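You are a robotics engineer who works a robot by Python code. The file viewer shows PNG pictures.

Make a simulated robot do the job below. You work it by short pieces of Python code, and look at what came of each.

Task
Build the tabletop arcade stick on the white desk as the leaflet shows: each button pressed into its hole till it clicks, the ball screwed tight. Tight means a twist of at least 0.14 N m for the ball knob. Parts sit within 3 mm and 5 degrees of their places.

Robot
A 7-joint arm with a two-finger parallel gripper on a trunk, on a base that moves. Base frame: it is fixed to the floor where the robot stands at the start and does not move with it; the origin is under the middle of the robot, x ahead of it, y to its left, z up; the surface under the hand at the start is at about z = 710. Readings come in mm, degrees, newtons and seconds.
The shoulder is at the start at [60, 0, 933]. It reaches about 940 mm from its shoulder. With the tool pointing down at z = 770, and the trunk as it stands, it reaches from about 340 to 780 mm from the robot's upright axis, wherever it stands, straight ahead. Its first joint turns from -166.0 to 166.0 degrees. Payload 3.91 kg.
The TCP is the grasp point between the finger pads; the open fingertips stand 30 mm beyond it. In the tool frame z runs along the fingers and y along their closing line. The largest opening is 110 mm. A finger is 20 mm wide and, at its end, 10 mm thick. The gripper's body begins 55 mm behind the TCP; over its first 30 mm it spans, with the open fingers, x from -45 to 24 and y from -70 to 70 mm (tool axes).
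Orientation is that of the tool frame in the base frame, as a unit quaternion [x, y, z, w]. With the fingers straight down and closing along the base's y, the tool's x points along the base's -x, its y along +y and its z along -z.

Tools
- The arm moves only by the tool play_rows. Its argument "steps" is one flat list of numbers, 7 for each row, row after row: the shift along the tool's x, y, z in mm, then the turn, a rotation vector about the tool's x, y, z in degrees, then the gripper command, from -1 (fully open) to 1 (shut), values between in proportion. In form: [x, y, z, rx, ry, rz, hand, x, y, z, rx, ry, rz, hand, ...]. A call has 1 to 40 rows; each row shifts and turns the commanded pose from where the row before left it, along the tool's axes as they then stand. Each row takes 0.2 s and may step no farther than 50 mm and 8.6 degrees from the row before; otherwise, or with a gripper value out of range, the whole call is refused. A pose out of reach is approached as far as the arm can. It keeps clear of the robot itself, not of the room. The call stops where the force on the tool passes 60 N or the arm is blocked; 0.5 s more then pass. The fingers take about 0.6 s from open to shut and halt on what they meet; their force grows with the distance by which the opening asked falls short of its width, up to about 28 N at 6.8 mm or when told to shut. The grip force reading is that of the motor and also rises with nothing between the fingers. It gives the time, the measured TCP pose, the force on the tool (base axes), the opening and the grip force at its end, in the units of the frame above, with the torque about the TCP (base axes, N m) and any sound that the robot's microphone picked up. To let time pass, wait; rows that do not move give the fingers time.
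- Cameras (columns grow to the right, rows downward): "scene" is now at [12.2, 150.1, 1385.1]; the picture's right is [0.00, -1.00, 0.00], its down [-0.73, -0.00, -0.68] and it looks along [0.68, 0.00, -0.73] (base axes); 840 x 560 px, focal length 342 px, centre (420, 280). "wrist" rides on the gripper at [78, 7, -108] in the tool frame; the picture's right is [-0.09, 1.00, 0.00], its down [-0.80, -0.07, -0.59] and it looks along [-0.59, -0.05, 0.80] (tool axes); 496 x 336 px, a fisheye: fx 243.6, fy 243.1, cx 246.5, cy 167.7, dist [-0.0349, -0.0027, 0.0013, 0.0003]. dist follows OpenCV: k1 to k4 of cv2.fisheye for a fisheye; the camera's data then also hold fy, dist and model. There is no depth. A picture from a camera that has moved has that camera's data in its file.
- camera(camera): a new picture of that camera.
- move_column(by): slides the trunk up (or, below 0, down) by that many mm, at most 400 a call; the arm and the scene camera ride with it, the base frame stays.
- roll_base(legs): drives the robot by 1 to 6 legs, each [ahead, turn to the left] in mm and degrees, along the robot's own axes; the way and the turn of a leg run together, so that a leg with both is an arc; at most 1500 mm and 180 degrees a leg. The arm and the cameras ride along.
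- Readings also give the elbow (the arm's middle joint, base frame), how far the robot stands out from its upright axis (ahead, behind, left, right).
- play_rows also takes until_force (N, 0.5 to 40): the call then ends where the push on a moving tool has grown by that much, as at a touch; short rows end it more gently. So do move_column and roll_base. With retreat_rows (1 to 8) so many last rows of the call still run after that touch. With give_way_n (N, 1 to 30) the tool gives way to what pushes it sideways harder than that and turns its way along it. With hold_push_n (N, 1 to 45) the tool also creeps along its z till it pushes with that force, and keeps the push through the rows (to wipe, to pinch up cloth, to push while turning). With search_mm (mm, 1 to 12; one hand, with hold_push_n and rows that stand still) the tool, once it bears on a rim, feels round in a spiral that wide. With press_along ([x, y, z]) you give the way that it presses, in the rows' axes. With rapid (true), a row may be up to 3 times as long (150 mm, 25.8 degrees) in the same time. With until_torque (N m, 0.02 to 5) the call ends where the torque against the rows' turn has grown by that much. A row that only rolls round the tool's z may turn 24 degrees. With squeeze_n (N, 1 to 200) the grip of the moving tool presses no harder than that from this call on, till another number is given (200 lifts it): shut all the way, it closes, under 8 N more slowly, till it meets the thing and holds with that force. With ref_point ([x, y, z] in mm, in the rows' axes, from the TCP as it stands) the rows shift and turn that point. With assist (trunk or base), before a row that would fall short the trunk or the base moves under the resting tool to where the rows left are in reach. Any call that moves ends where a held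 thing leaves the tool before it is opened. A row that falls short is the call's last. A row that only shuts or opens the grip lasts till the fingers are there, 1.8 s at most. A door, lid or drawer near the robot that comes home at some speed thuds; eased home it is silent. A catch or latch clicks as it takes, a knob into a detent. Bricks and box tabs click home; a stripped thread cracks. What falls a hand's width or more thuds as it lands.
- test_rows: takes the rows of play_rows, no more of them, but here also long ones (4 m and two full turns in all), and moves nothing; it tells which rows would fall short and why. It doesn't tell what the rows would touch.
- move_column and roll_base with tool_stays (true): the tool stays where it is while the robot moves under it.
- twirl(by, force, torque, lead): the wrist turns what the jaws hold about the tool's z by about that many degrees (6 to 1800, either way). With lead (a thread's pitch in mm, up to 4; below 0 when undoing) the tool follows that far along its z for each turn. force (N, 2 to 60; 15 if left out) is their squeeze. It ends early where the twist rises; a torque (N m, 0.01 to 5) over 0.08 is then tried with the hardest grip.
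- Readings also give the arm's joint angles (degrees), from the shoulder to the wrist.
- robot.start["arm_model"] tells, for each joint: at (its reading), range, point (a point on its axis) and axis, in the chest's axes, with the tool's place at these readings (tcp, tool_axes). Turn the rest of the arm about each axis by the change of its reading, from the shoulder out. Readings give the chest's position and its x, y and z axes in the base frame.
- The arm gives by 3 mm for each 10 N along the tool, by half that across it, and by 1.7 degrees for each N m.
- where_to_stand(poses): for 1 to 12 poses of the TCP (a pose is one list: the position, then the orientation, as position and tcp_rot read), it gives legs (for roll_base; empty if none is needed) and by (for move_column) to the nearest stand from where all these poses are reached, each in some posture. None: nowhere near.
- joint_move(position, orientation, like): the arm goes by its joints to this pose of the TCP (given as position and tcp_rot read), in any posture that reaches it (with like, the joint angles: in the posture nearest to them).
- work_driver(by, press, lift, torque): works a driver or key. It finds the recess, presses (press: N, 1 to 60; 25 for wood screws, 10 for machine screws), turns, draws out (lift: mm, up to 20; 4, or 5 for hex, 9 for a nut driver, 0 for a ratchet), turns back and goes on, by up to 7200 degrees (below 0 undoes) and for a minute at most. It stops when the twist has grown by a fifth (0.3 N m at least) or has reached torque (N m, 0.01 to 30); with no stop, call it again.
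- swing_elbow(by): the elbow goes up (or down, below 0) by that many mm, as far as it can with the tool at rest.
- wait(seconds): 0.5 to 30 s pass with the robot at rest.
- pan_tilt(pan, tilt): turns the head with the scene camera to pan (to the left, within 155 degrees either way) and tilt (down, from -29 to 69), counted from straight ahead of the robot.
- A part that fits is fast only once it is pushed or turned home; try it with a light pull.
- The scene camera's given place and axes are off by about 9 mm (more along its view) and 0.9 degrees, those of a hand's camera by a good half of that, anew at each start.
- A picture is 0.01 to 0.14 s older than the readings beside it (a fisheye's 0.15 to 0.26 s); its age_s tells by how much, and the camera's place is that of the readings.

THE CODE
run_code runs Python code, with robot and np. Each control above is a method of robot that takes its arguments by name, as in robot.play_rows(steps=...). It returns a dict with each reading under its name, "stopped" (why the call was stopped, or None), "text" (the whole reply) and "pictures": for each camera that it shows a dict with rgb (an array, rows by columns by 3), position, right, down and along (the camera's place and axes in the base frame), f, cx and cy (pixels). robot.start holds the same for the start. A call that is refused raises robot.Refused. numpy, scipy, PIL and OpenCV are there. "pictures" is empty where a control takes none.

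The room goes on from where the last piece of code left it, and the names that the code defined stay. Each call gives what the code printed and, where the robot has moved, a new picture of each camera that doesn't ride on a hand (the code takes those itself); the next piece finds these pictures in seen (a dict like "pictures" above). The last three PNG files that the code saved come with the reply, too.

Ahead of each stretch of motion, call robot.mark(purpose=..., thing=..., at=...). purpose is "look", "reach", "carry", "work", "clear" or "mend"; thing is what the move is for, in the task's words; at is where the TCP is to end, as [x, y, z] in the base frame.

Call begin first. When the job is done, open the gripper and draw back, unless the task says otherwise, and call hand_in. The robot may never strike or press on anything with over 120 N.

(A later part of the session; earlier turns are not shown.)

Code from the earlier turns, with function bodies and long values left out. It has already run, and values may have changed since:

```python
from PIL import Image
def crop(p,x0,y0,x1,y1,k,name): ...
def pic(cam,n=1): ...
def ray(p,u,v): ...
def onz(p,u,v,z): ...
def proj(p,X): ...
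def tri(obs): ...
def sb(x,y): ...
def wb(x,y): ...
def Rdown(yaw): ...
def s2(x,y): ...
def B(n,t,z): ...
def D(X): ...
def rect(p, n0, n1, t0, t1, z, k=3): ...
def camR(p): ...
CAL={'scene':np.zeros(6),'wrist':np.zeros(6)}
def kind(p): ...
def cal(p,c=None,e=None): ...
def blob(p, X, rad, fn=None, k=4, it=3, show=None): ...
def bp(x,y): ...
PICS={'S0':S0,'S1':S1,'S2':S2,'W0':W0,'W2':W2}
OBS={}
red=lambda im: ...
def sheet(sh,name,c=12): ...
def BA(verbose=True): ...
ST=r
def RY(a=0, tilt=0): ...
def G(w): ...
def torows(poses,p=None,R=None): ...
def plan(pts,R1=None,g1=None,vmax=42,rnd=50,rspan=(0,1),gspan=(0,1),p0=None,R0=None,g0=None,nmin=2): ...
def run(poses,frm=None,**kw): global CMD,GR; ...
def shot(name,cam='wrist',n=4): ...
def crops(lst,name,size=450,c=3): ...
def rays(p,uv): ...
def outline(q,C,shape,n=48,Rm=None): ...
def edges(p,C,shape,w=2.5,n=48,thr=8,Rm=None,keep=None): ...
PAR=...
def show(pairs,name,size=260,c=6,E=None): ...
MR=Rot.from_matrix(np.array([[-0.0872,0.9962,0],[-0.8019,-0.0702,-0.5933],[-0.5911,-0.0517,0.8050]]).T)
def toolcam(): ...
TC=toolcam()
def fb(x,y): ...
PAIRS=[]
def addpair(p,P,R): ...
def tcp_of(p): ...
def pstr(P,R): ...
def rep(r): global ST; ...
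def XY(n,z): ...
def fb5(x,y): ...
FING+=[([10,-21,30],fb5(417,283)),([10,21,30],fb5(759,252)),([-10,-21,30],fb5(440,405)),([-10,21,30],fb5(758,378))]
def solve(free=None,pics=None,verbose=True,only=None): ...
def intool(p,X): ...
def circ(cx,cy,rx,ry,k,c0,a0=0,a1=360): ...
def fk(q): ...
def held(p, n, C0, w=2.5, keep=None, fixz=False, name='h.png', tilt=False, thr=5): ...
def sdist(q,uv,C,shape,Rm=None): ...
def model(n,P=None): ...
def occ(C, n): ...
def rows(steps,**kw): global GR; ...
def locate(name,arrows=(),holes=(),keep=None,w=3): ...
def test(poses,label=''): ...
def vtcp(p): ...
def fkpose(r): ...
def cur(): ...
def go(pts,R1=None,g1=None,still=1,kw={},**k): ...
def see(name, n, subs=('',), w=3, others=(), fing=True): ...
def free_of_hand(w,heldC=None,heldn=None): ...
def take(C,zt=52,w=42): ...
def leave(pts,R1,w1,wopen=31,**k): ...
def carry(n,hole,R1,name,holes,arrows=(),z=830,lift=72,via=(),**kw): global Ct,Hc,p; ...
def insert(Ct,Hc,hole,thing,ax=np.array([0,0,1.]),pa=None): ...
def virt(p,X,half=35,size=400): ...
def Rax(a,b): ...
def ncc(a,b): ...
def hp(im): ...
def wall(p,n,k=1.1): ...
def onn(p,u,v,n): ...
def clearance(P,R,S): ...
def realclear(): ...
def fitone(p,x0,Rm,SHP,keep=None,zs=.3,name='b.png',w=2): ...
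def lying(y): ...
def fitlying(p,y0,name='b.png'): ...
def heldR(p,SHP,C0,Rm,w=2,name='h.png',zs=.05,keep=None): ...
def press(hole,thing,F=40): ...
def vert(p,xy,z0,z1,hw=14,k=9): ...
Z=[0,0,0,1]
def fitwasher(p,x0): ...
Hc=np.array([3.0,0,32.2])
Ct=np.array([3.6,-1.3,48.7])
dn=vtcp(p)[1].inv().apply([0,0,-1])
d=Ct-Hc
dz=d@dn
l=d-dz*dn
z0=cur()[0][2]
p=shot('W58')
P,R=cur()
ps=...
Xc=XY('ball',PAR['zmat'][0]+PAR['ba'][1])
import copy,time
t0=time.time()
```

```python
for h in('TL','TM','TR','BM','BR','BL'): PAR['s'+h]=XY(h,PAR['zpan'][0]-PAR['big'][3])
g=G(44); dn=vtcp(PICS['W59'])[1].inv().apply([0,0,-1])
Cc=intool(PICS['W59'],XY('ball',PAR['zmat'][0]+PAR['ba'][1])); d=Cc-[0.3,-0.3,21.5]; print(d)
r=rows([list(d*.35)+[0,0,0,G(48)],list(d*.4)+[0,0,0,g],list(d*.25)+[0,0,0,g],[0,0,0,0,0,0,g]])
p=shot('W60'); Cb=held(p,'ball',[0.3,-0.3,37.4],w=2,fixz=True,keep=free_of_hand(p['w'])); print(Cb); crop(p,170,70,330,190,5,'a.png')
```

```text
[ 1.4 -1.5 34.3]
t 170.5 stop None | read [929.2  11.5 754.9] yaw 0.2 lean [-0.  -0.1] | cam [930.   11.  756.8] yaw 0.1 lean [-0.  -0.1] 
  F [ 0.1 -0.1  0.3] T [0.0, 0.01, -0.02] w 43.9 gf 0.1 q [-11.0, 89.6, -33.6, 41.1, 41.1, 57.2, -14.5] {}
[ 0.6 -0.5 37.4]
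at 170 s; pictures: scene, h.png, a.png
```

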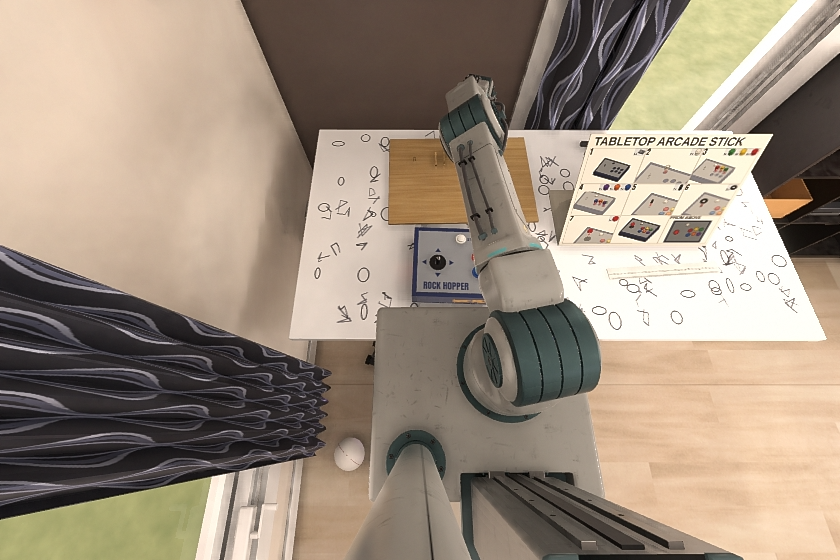

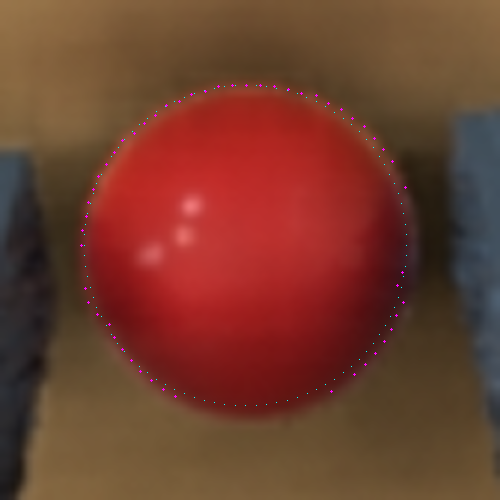

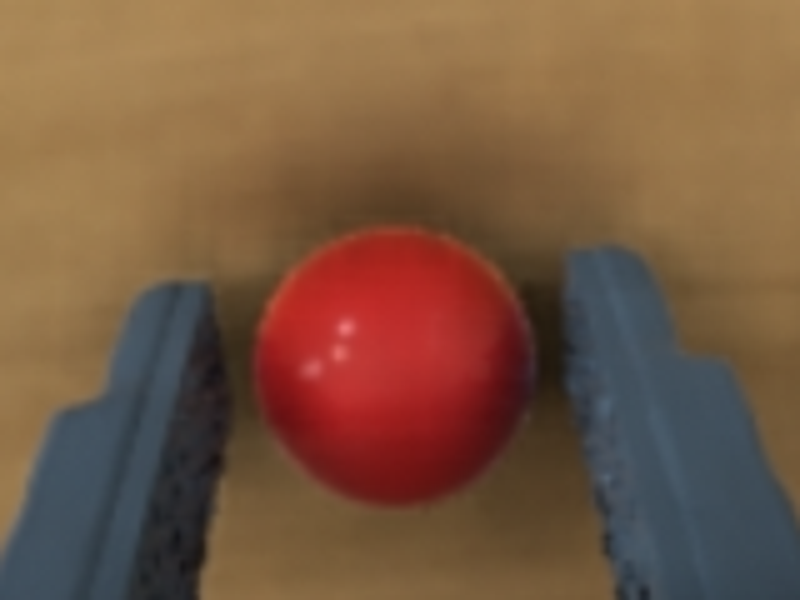

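```python
PAR['ba'][0]=17.4
Cb=held(p,'ball',[-0.2,0,37.4],w=1.2,fixz=True,keep=free_of_hand(p['w']),name=None,thr=3); print(Cb)
r=rows([[Cb[0]-.3,Cb[1]+.3,0,0,0,0,G(40)],[0,0,0,0,0,0,1]])
p=shot('W61'); Hc=held(p,'ball',[0.3,-.3,37.4],w=1.5,fixz=True,keep=free_of_hand(p['w']),name=None,thr=3); print(Hc)
if 31<r['width']<36:
    robot.mark(purpose='carry',thing='ball knob',at=list(XY('shaft',PAR['zpan'][0]+35+37.4)))
    R1=RY(80); T=XY('shaft',PAR['zpan'][0]+35+8+37.4); P,R=cur()
    r=go([P+B(-4,0,95),T+[0,0,18],T],R1,1,rnd=45,vmax=38,rspan=(.1,.9))
    print({k:v for k,v in r.items() if k.startswith('joints allow')})
    p=shot('W62'); crop(p,0,0,496,240,2.6,'a.png')
    Hc=held(p,'ball',Hc,w=1.5,fixz=True,keep=free_of_hand(p['w']),thr=3); print(Hc)
```

```text
[ 0.  -0.  37.4]
t 171.2 stop None | read [930.3  10.9 755.6] yaw 0.2 lean [-0.  -0.1] | cam [931.7  11.9 756.4] yaw 0.2 lean [ 0.  -0.1] 
  F [-0.1  0.3 -0.2] T [-0.03, -0.01, 0.01] w 33.5 gf 27.9 q [-10.9, 89.9, -33.7, 40.4, 41.0, 57.6, -14.2] {}
[-0.2 -0.3 37.4]
aim [550.1 106.6 845.3]
t 175.3 stop None | read [548.5 105.1 844.9] yaw 79.9 lean [-0.1  0.2] | cam [550.2 107.3 846.5] yaw 79.8 lean [-0.   0.3] 
  F [-0.1  1.2 -0.3] T [-0.03, -0.02, -0.02] w 33.5 gf 28.6 q [-15.4, 44.2, 2.0, 137.9, 29.3, -2.4, -92.1] {}
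  fk [548.9 106.6 844. ] est [549.2 106.3 845.1]
{"joints allow a turn about the tool's z of": [330.0, -200.0]}
[-0.3 -0.3 37.4]
at 175 s; pictures: scene, a.png, h.png
```

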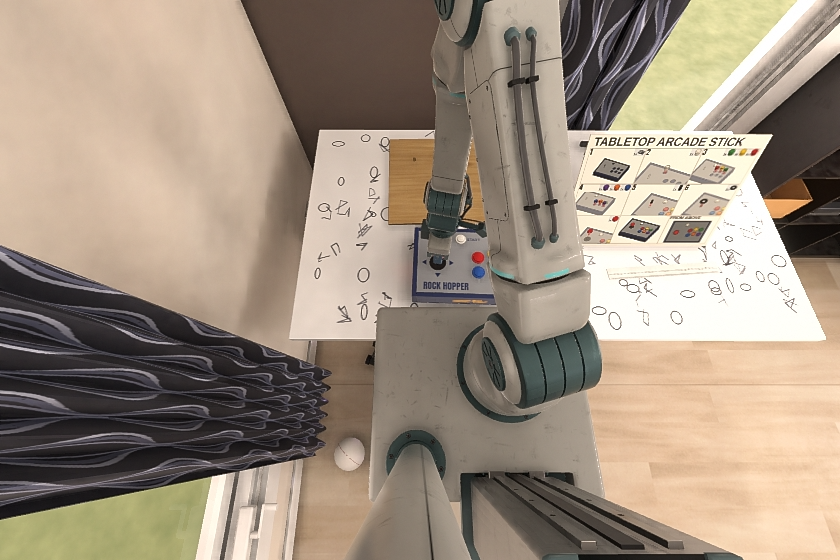

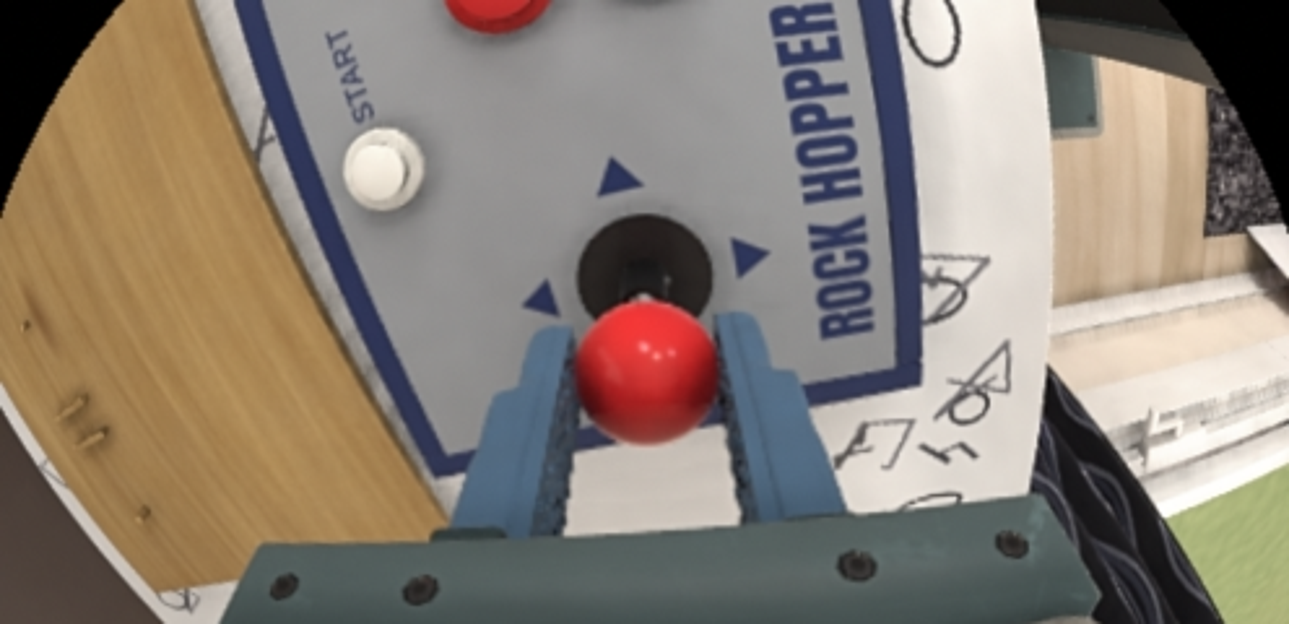

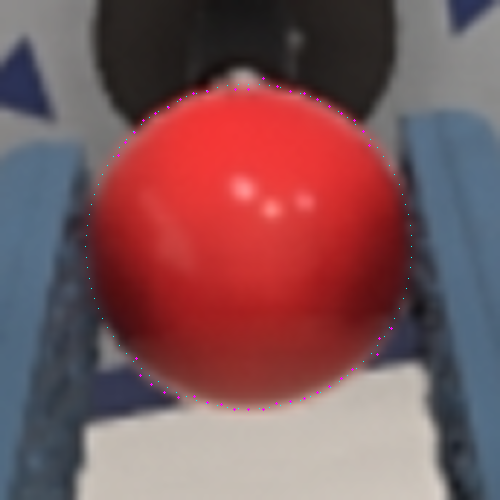

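```python
_m1=model
def model(n,P=None):
    P=PAR if P is None else P
    if n=='swhite': return np.r_[P['start'],P['zpan']-19.0],_m1('white.fl',P)[1]
    return _m1(n,P)
locate('W62',('aU','aD','aR'),('sTL.fl',),keep=free_of_hand(p['w'])); Ct=intool(p,XY('shaft',PAR['zpan'][0]+35)); print(Ct)
show([('W62','swhite'),('W62','sTL.fl')],'b.png',300)
dn=vtcp(p)[1].inv().apply([0,0,-1]); d=Ct-Hc; dz=d@dn; l=d-dz*dn; z0=cur()[0][2]; print(dz,l)
assert np.linalg.norm(l)<3
r=rows([list(l+dn*3)+Z]+[list(dn*2.2)+Z]*8,until_force=3); print(z0-cur()[0][2],'stud top at',dz)
p=shot('W63'); crop(p,150,40,350,190,5,'a.png')
locate('W63',('aD','aR'),('sTL.fl',),keep=free_of_hand(p['w'])); print(intool(p,XY('shaft',PAR['zpan'][0]+35)),held(p,'ball',Hc,w=1.5,fixz=True,keep=free_of_hand(p['w']),thr=3,name=None))
```

```text
eW62 [ 0.67 -0.25 -1.09  0.04  0.03 -0.  ] [0.33 0.35 0.33 0.09 0.09 0.08]
[ 0.1 -0.9 47.3]
9.89690952453802 [ 0.3 -0.6 -0. ]
t 177.4 stop stopped in row 8: the force on the tool changed by as much as was asked; the commanded pose now lies on the row's line, as far along as the tool got | read [550.  105.5 832.3] yaw 79.9 lean [-0.1  0.2] | cam [549.7 106.9 831.8] yaw 79.8 lean [0.1 0.3] 
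  F [-0.9 -0.9  0.9] T [-0.02, -0.02, 0.01] w 33.5 gf 28.1 q [-14.1, 46.9, 3.2, 137.0, 28.6, -4.4, -91.9] {'stopped in row 8': "the force on the tool changed by as much as was asked; the commanded pose now lies on the row's line, as far along as the tool got"}
13.920288476323435 stud top at 9.89690952453802
eW63 [-0.22 -0.44 -0.92  0.03 -0.02  0.02] [0.31 0.33 0.34 0.09 0.09 0.08]
[-0.6 -0.3 32.3] [-0.2 -0.1 37.4]
at 177 s; pictures: scene, b.png, a.png
```

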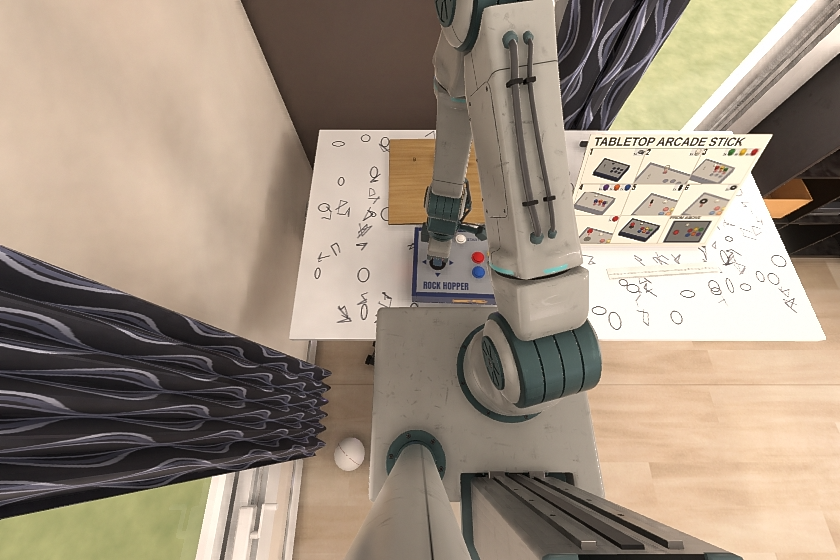

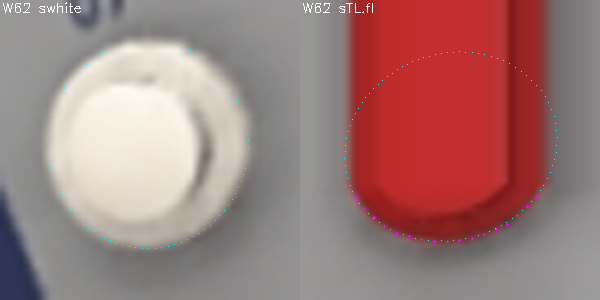

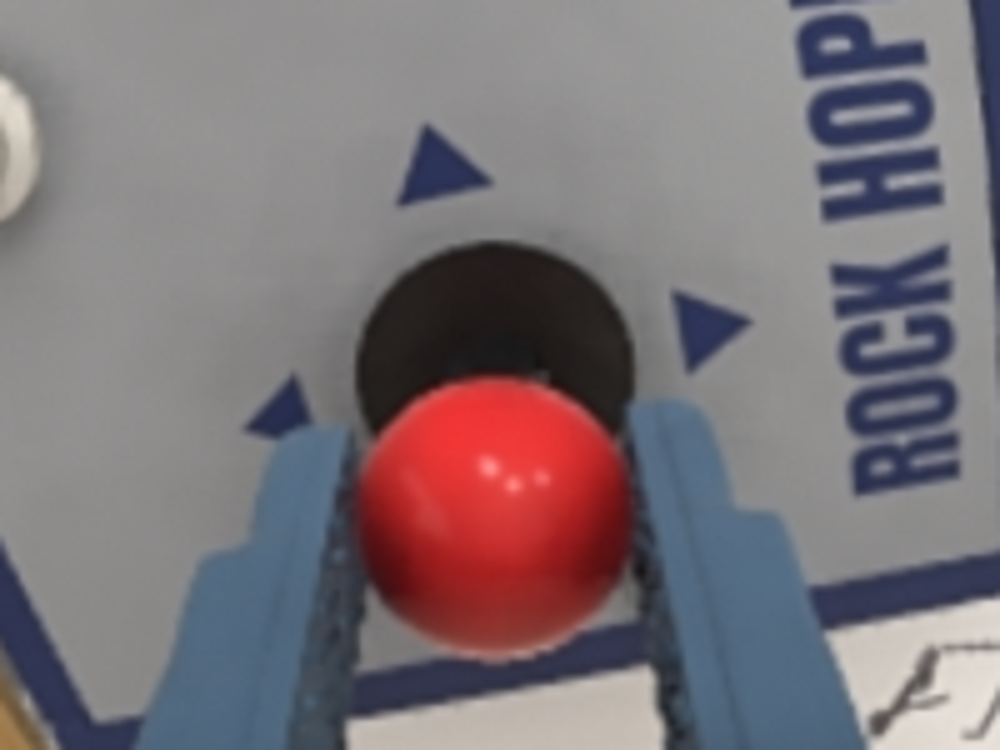

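```python
robot.mark(purpose='work',thing='ball knob',at=list(XY('shaft',PAR['zpan'][0]+26+37.4)))
print(D(fkpose(ST)[0]))
r=rows([[0,0,0,0,0,a,1] for a in [0,10]+[20]*13+[10]],hold_push_n=5,until_torque=0.12)
print(D(fkpose(ST)[0]),{k:v for k,v in r.items() if k.startswith('joints allow')})
p=shot('W64'); crop(p,0,0,496,240,2.6,'a.png')
```

```text
[549.2 106.2 831. ]
t 181.0 stop None | read [550.6 106.7 830.1] yaw 160.2 lean [-0.  -0.1] | cam [550.9 105.8 831.1] yaw 160.2 lean [-0.1  0. ] 
  F [0.4 2.4 3.1] T [0.01, -0.01, 0.0] w 33.5 gf 27.5 q [22.0, 59.4, 41.4, 136.8, 78.0, -35.7, 126.8] {}
[549.8 106.2 830.3] {"joints allow a turn about the tool's z of": [50.0, -360.0]}
at 181 s; pictures: scene, a.png
```

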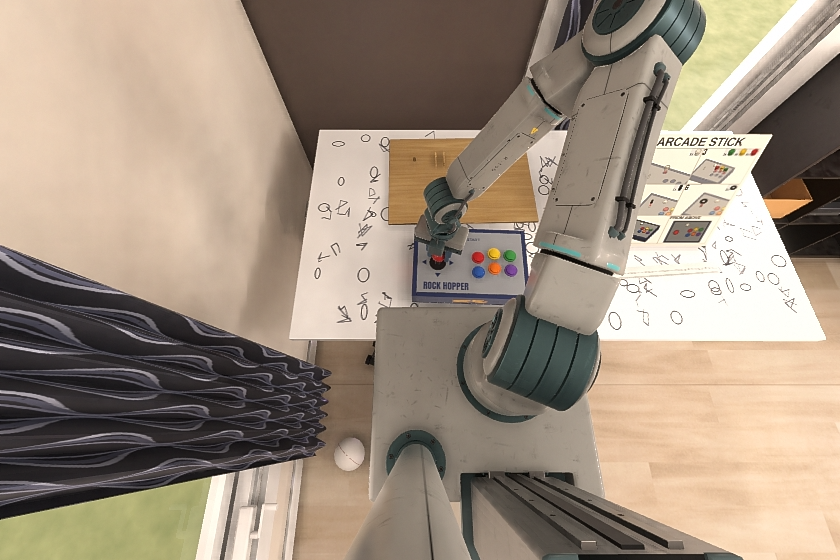

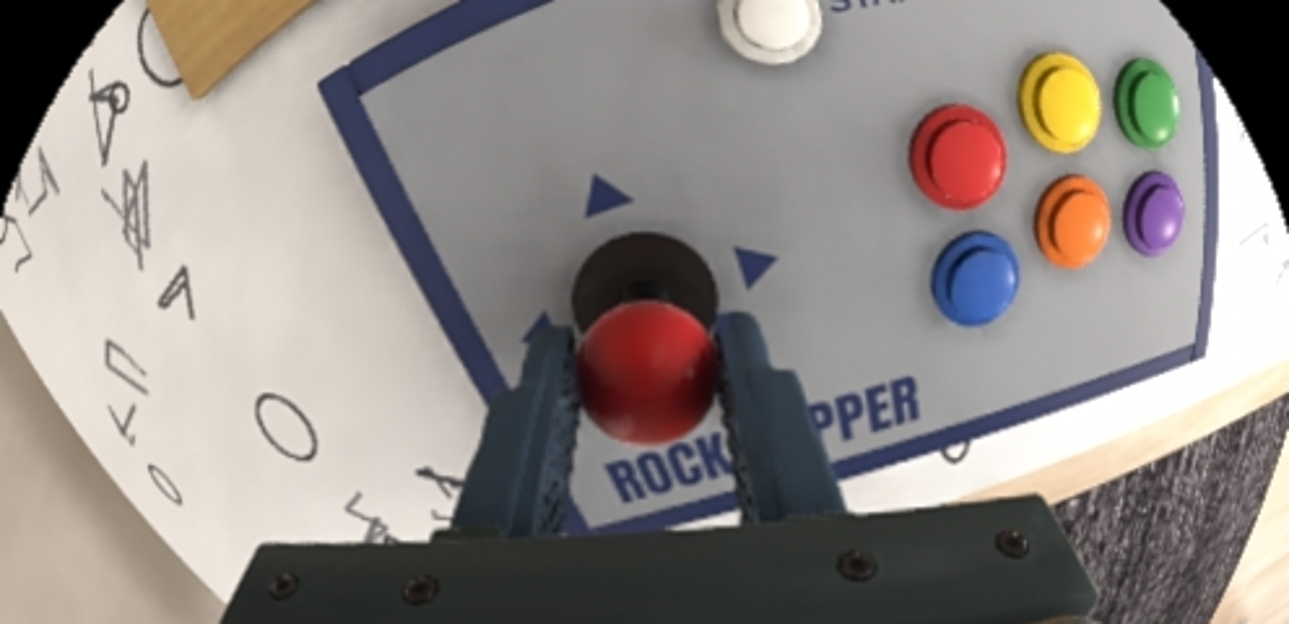

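```python
r=robot.twirl(by=1800,force=12,torque=0.2,lead=1.0); rep(r); print(r['text'][-500:]); print(D(fkpose(ST)[0]))
p=shot('W65'); crop(p,0,0,496,240,2.6,'a.png')
```

```text
t 236.2 stop the twist at the wrist rose to the torque asked for | read [550.5 106.1 827.1] yaw -33.5 lean [ 0.3 -0.1] | cam [549.5 106.6 827.8] yaw -33.5 lean [ 0.4 -0.2] 
  F [-0.3 -0.1  0.7] T [-0.03, -0.05, -0.01] w 51.3 gf 0.1 q [-15.0, 47.6, 2.6, 136.8, 24.3, -5.2, 26.2] {'mean force': [-0.03, 0.13, 0.02], 'fingers rolled': 1149.0, 'strokes': 9}
, -0.01]
width: 51.3
grasp_force: 0.1
joint angles: [-15.0, 47.6, 2.6, 136.8, 24.3, -5.2, 26.2]
elbow: [480.0, 257.2, 1385.5]
trunk travel left (down, up): [-601.0, 9.0]
robot x, y, heading: [174.3, 65.6, 18.4]
stands out: [443.0, 250.0, 258.0, 258.0]
chest position: [174.2, 68.0, 1155.4]
chest axes: [[0.9494, 0.3142, -0.0001], [-0.3142, 0.9494, -0.0001], [0.0, 0.0001, 1.0]]
head pan, tilt: [0.0, 68.8]
fingers rolled: 1149.0
strokes: 9
stopped: the twist at the wrist rose to the torque asked for
[550.1 106.8 827.1]
at 236 s; pictures: scene, a.png
```

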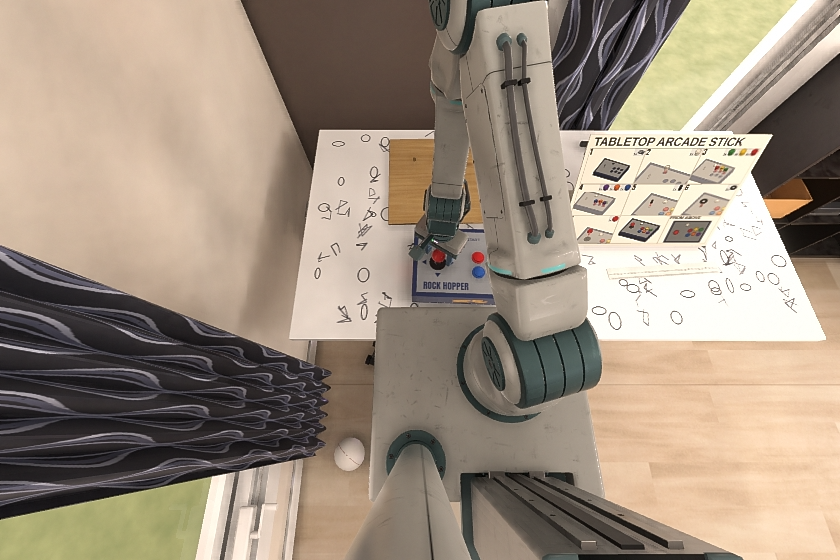

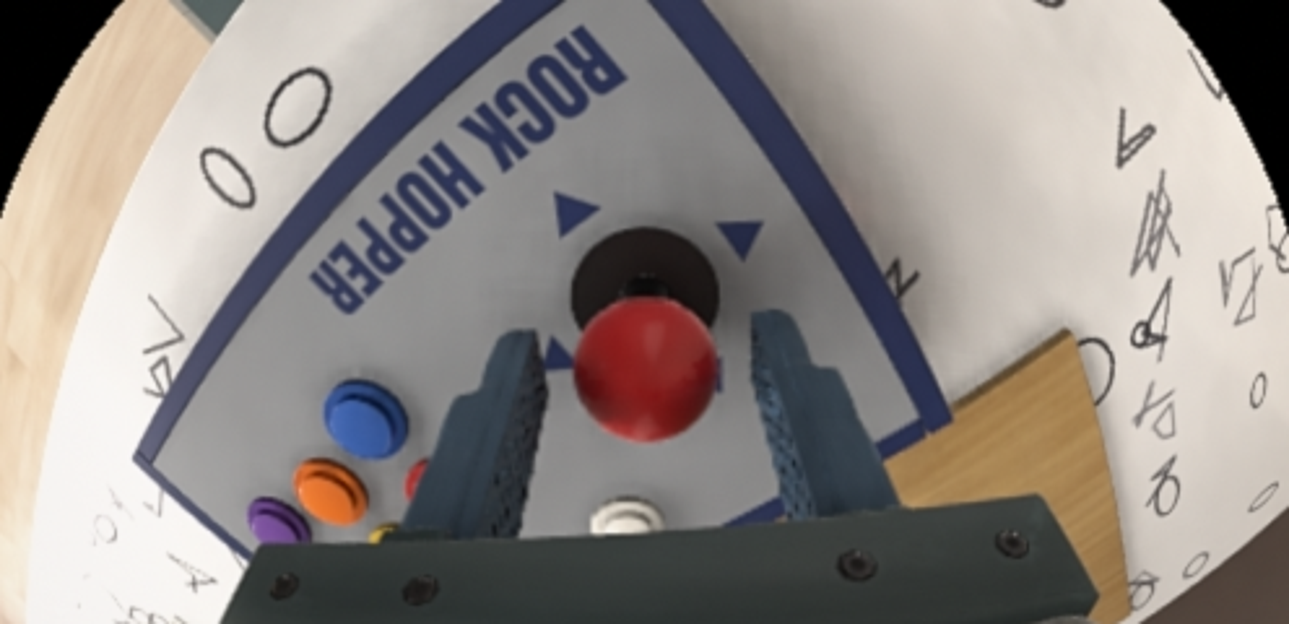

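```python
GR=G(ST['width']); P,R=cur()
T=B(600,-10,960)
robot.mark(purpose='clear',thing='arcade stick',at=list(T))
r=go([P+[0,0,75],T],RY(-10),G(80),rnd=35,gspan=(.3,.9),rspan=(.25,1))
p=shot('W66'); S8=shot('S8','scene')
locate('W64',('aU','aR'),('sTL.fl','sBL.fl','sTM.fl','sBM.fl','sTR.fl','sBR.fl'),keep=free_of_hand(33.5))
locate('W65',('aD','aL'),('sBL.fl','sBM.fl'),keep=free_of_hand(51))
locate('W66',('aU','aD','aR'),('sTL.fl','sBL.fl','sTM.fl','sBM.fl','sTR.fl','sBR.fl'),keep=free_of_hand(p['w']))
print('ball centre',D(fitone(p,XY('shaft',PAR['zpan'][0]+26),np.eye(3),model('ball')[1],zs=50,name='h.png'))+[0,0,PAR['ba'][1]],'shaft',D(XY('shaft',PAR['zpan'][0])))
show([('W64',n) for n in('sTL.fl','sTM.fl','sTR.fl','sBL.fl','sBM.fl','sBR.fl')]+[('W66','swhite')],'b.png',280,4)
Image.fromarray(p['rgb'][:200]).rotate(180).resize((1488,600),Image.BICUBIC).save('a.png'); crop(S8,340,110,790,330,3.2,'c.png')
```

```text
aim [600. -10. 960.]
t 238.4 stop None | read [599.6  -9.  960.7] yaw -9.7 lean [0.3 0.2] | cam [600.9 -10.8 962.5] yaw -9.8 lean [0.3 0.2] 
  F [-0.3  0.2  0.7] T [0.01, -0.01, -0.02] w 81.2 gf 0.0 q [-0.9, 25.5, -5.1, 134.4, 6.9, 20.1, -0.2] {}
  fk [600.3 -10.  960.6] est [600.2  -9.9 961.2]
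eW64 [-1.2   0.48 -0.84  0.03  0.18 -0.51] [0.28 0.29 0.28 0.09 0.08 0.06]
eW65 [ 0.88  1.04 -0.79 -0.08  0.01 -0.09] [0.3  0.32 0.26 0.09 0.08 0.06]
Traceback (most recent call last):
  File "code88", line 9, in <module>
    locate('W66',('aU','aD','aR'),('sTL.fl','sBL.fl','sTM.fl','sBM.fl','sTR.fl','sBR.fl'),keep=free_of_hand(p['w']))
    ~~~~~~^^^^^^^^^^^^^^^^^^^^^^^^^^^^^^^^^^^^^^^^^^^^^^^^^^^^^^^^^^^^^^^^^^^^^^^^^^^^^^^^^^^^^^^^^^^^^^^^^^^^^^^^^^
  File "code25", line 7, in locate
    for n in arrows: OBS[name,n]=(blob(p,XY(n,PAR['zpan'][0]),9)[0],0.4)
                                  ~~~~^^^^^^^^^^^^^^^^^^^^^^^^^^
  File "code9", line 25, in blob
    j=np.argmin([np.hypot(c[0]-rad*k,c[1]-rad*k)+(1e4 if a<15*k*k else 0) for c,a in zip(cs,ar)])
ValueError: attempt to get argmin of an empty sequence
at 238 s; pictures: scene
```

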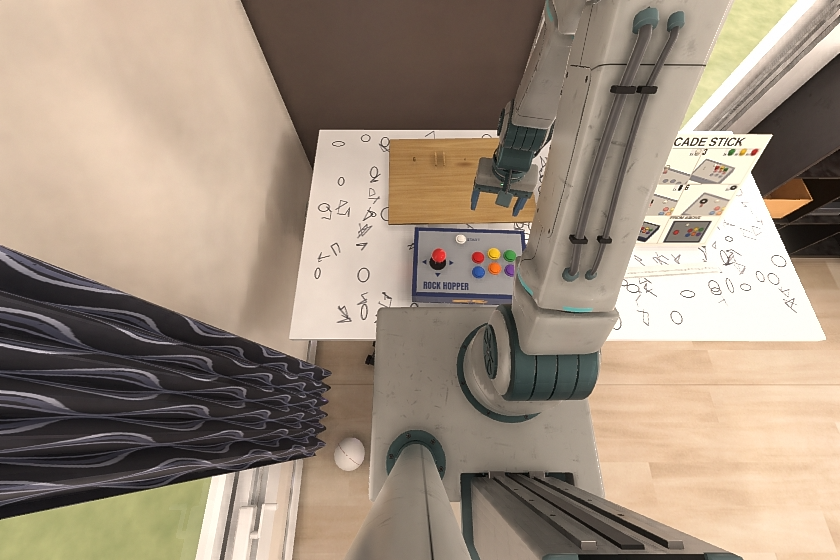

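```python
for k_ in [k_ for k_ in OBS if k_[0]=='W66']: OBS.pop(k_)
locate('W66',('aR',),('sTL.fl','sBL.fl','sTM.fl','sBM.fl','sTR.fl','sBR.fl'),keep=free_of_hand(p['w']))
for a in('W66','W65'): print('ball foot',D(fitone(PICS[a],XY('shaft',PAR['zpan'][0]+26),np.eye(3),model('ball')[1],zs=50,name='h.png')),'shaft',D(XY('shaft',PAR['zpan'][0])))
print('washer',D(fitone(PICS['W65'],XY('shaft',PAR['zpan'][0]),np.eye(3),model('washer')[1],zs=.3,name='h.png',keep=lambda E:E[:,1]<122)))
show([('W64',n) for n in('sTL.fl','sTM.fl','sTR.fl','sBL.fl','sBM.fl','sBR.fl')]+[('W66','swhite')],'b.png',280,4)
Image.fromarray(p['rgb'][:200]).rotate(180).resize((1488,600),Image.BICUBIC).save('a.png'); crop(S8,340,110,790,330,3.2,'c.png')
print('leaflet corner',proj(cal(S8),B(786.9,-671.6,966.6)))
```

```text
eW66 [ 0.1   0.69 -0.91 -0.01  0.01 -0.06] [0.46 0.44 0.37 0.09 0.08 0.07]
ball foot [550.4 107.3 786.5] shaft [550.1 106.6 764.9]
ball foot [549.8 107.2 791.4] shaft [550.1 106.6 764.9]
washer [549.6 107.2 765. ]
leaflet corner [771.4 133.7]
at 238 s; pictures: b.png, a.png, c.png
```

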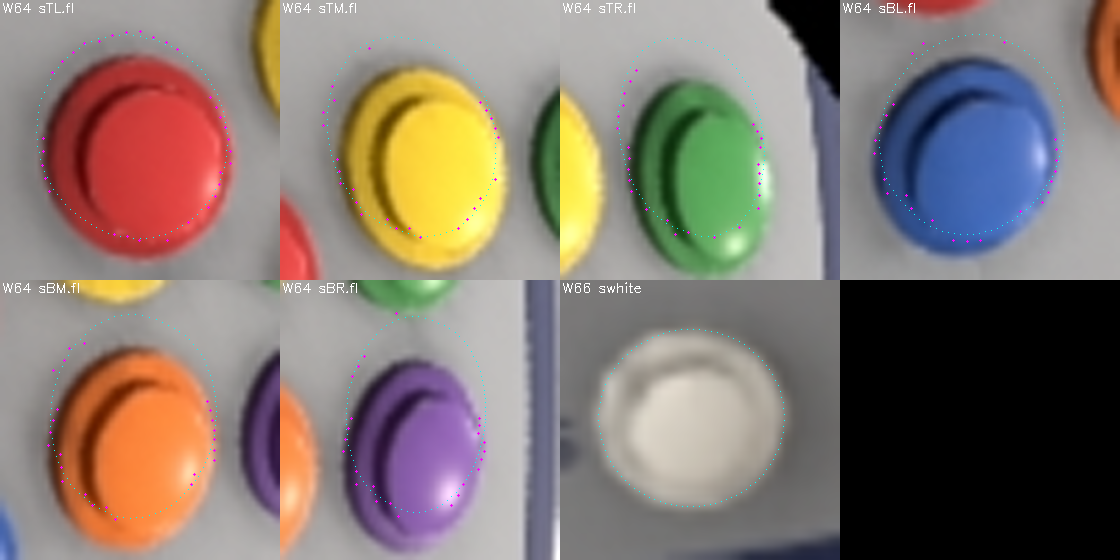

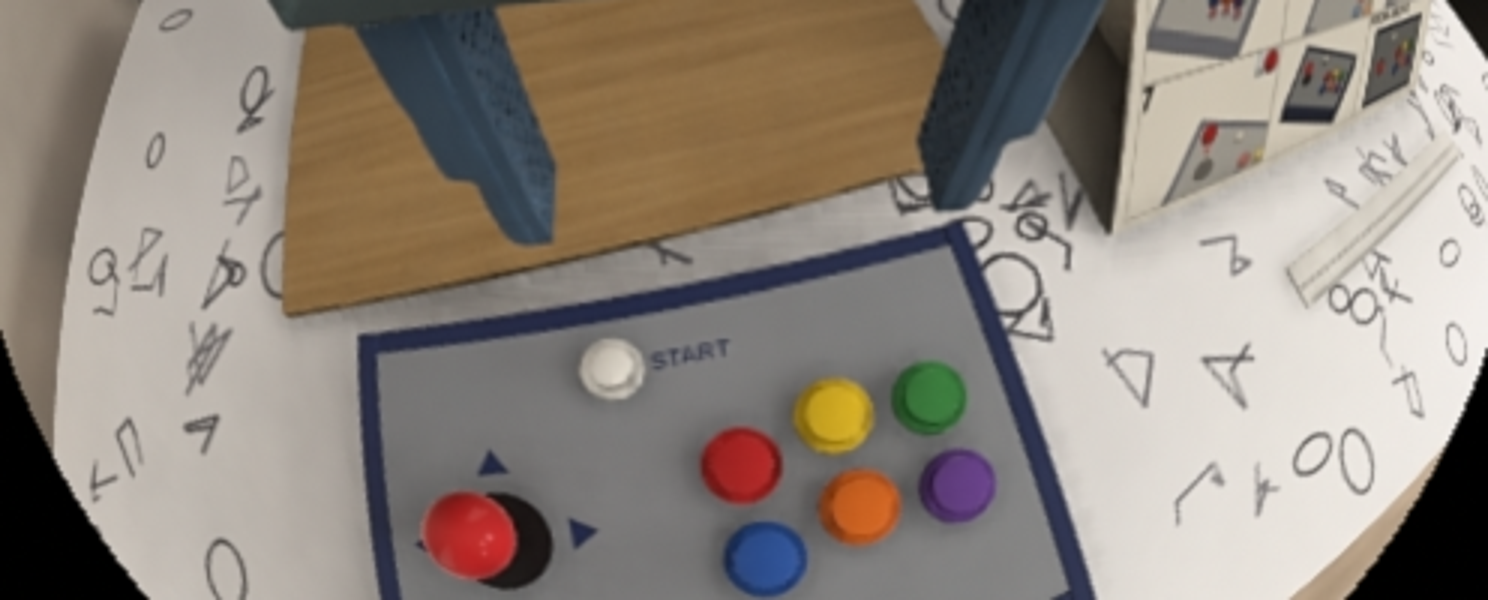

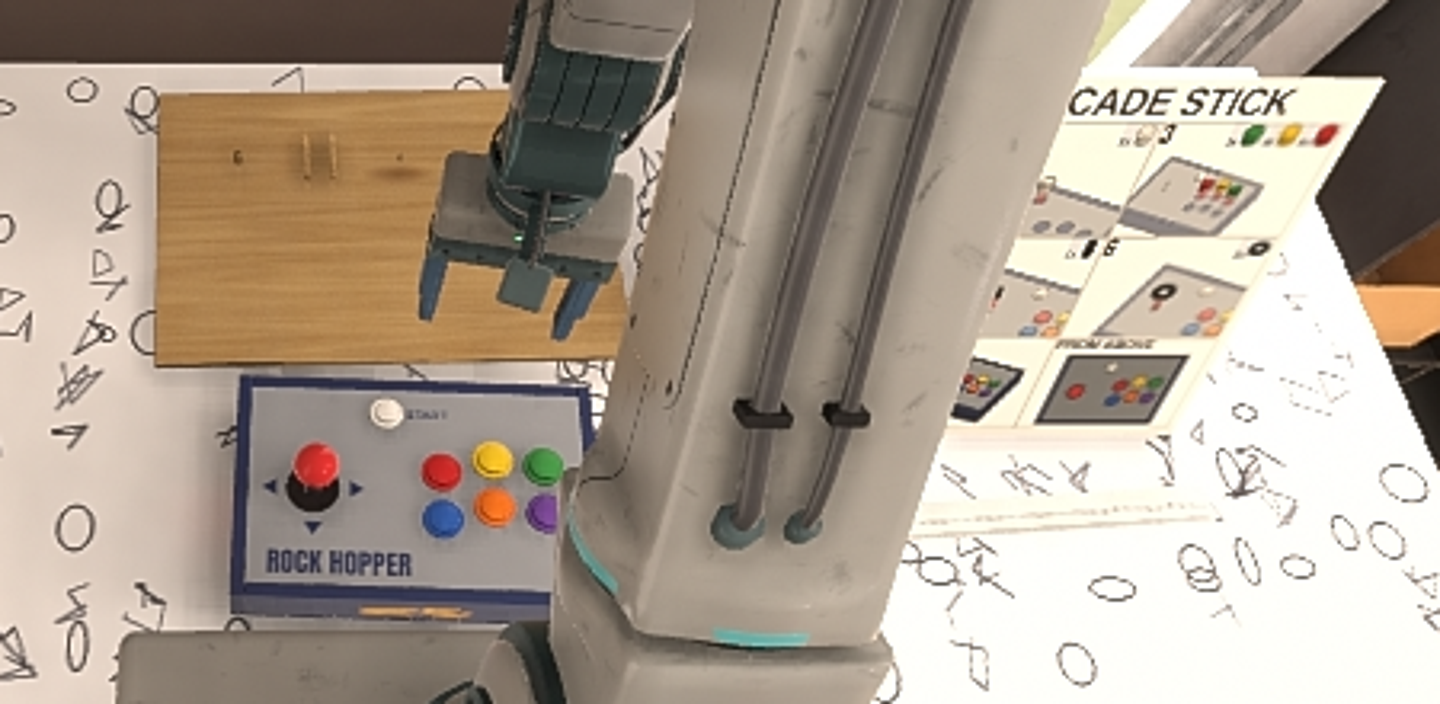

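Request:
hand_in()

```text
Handed in.
```

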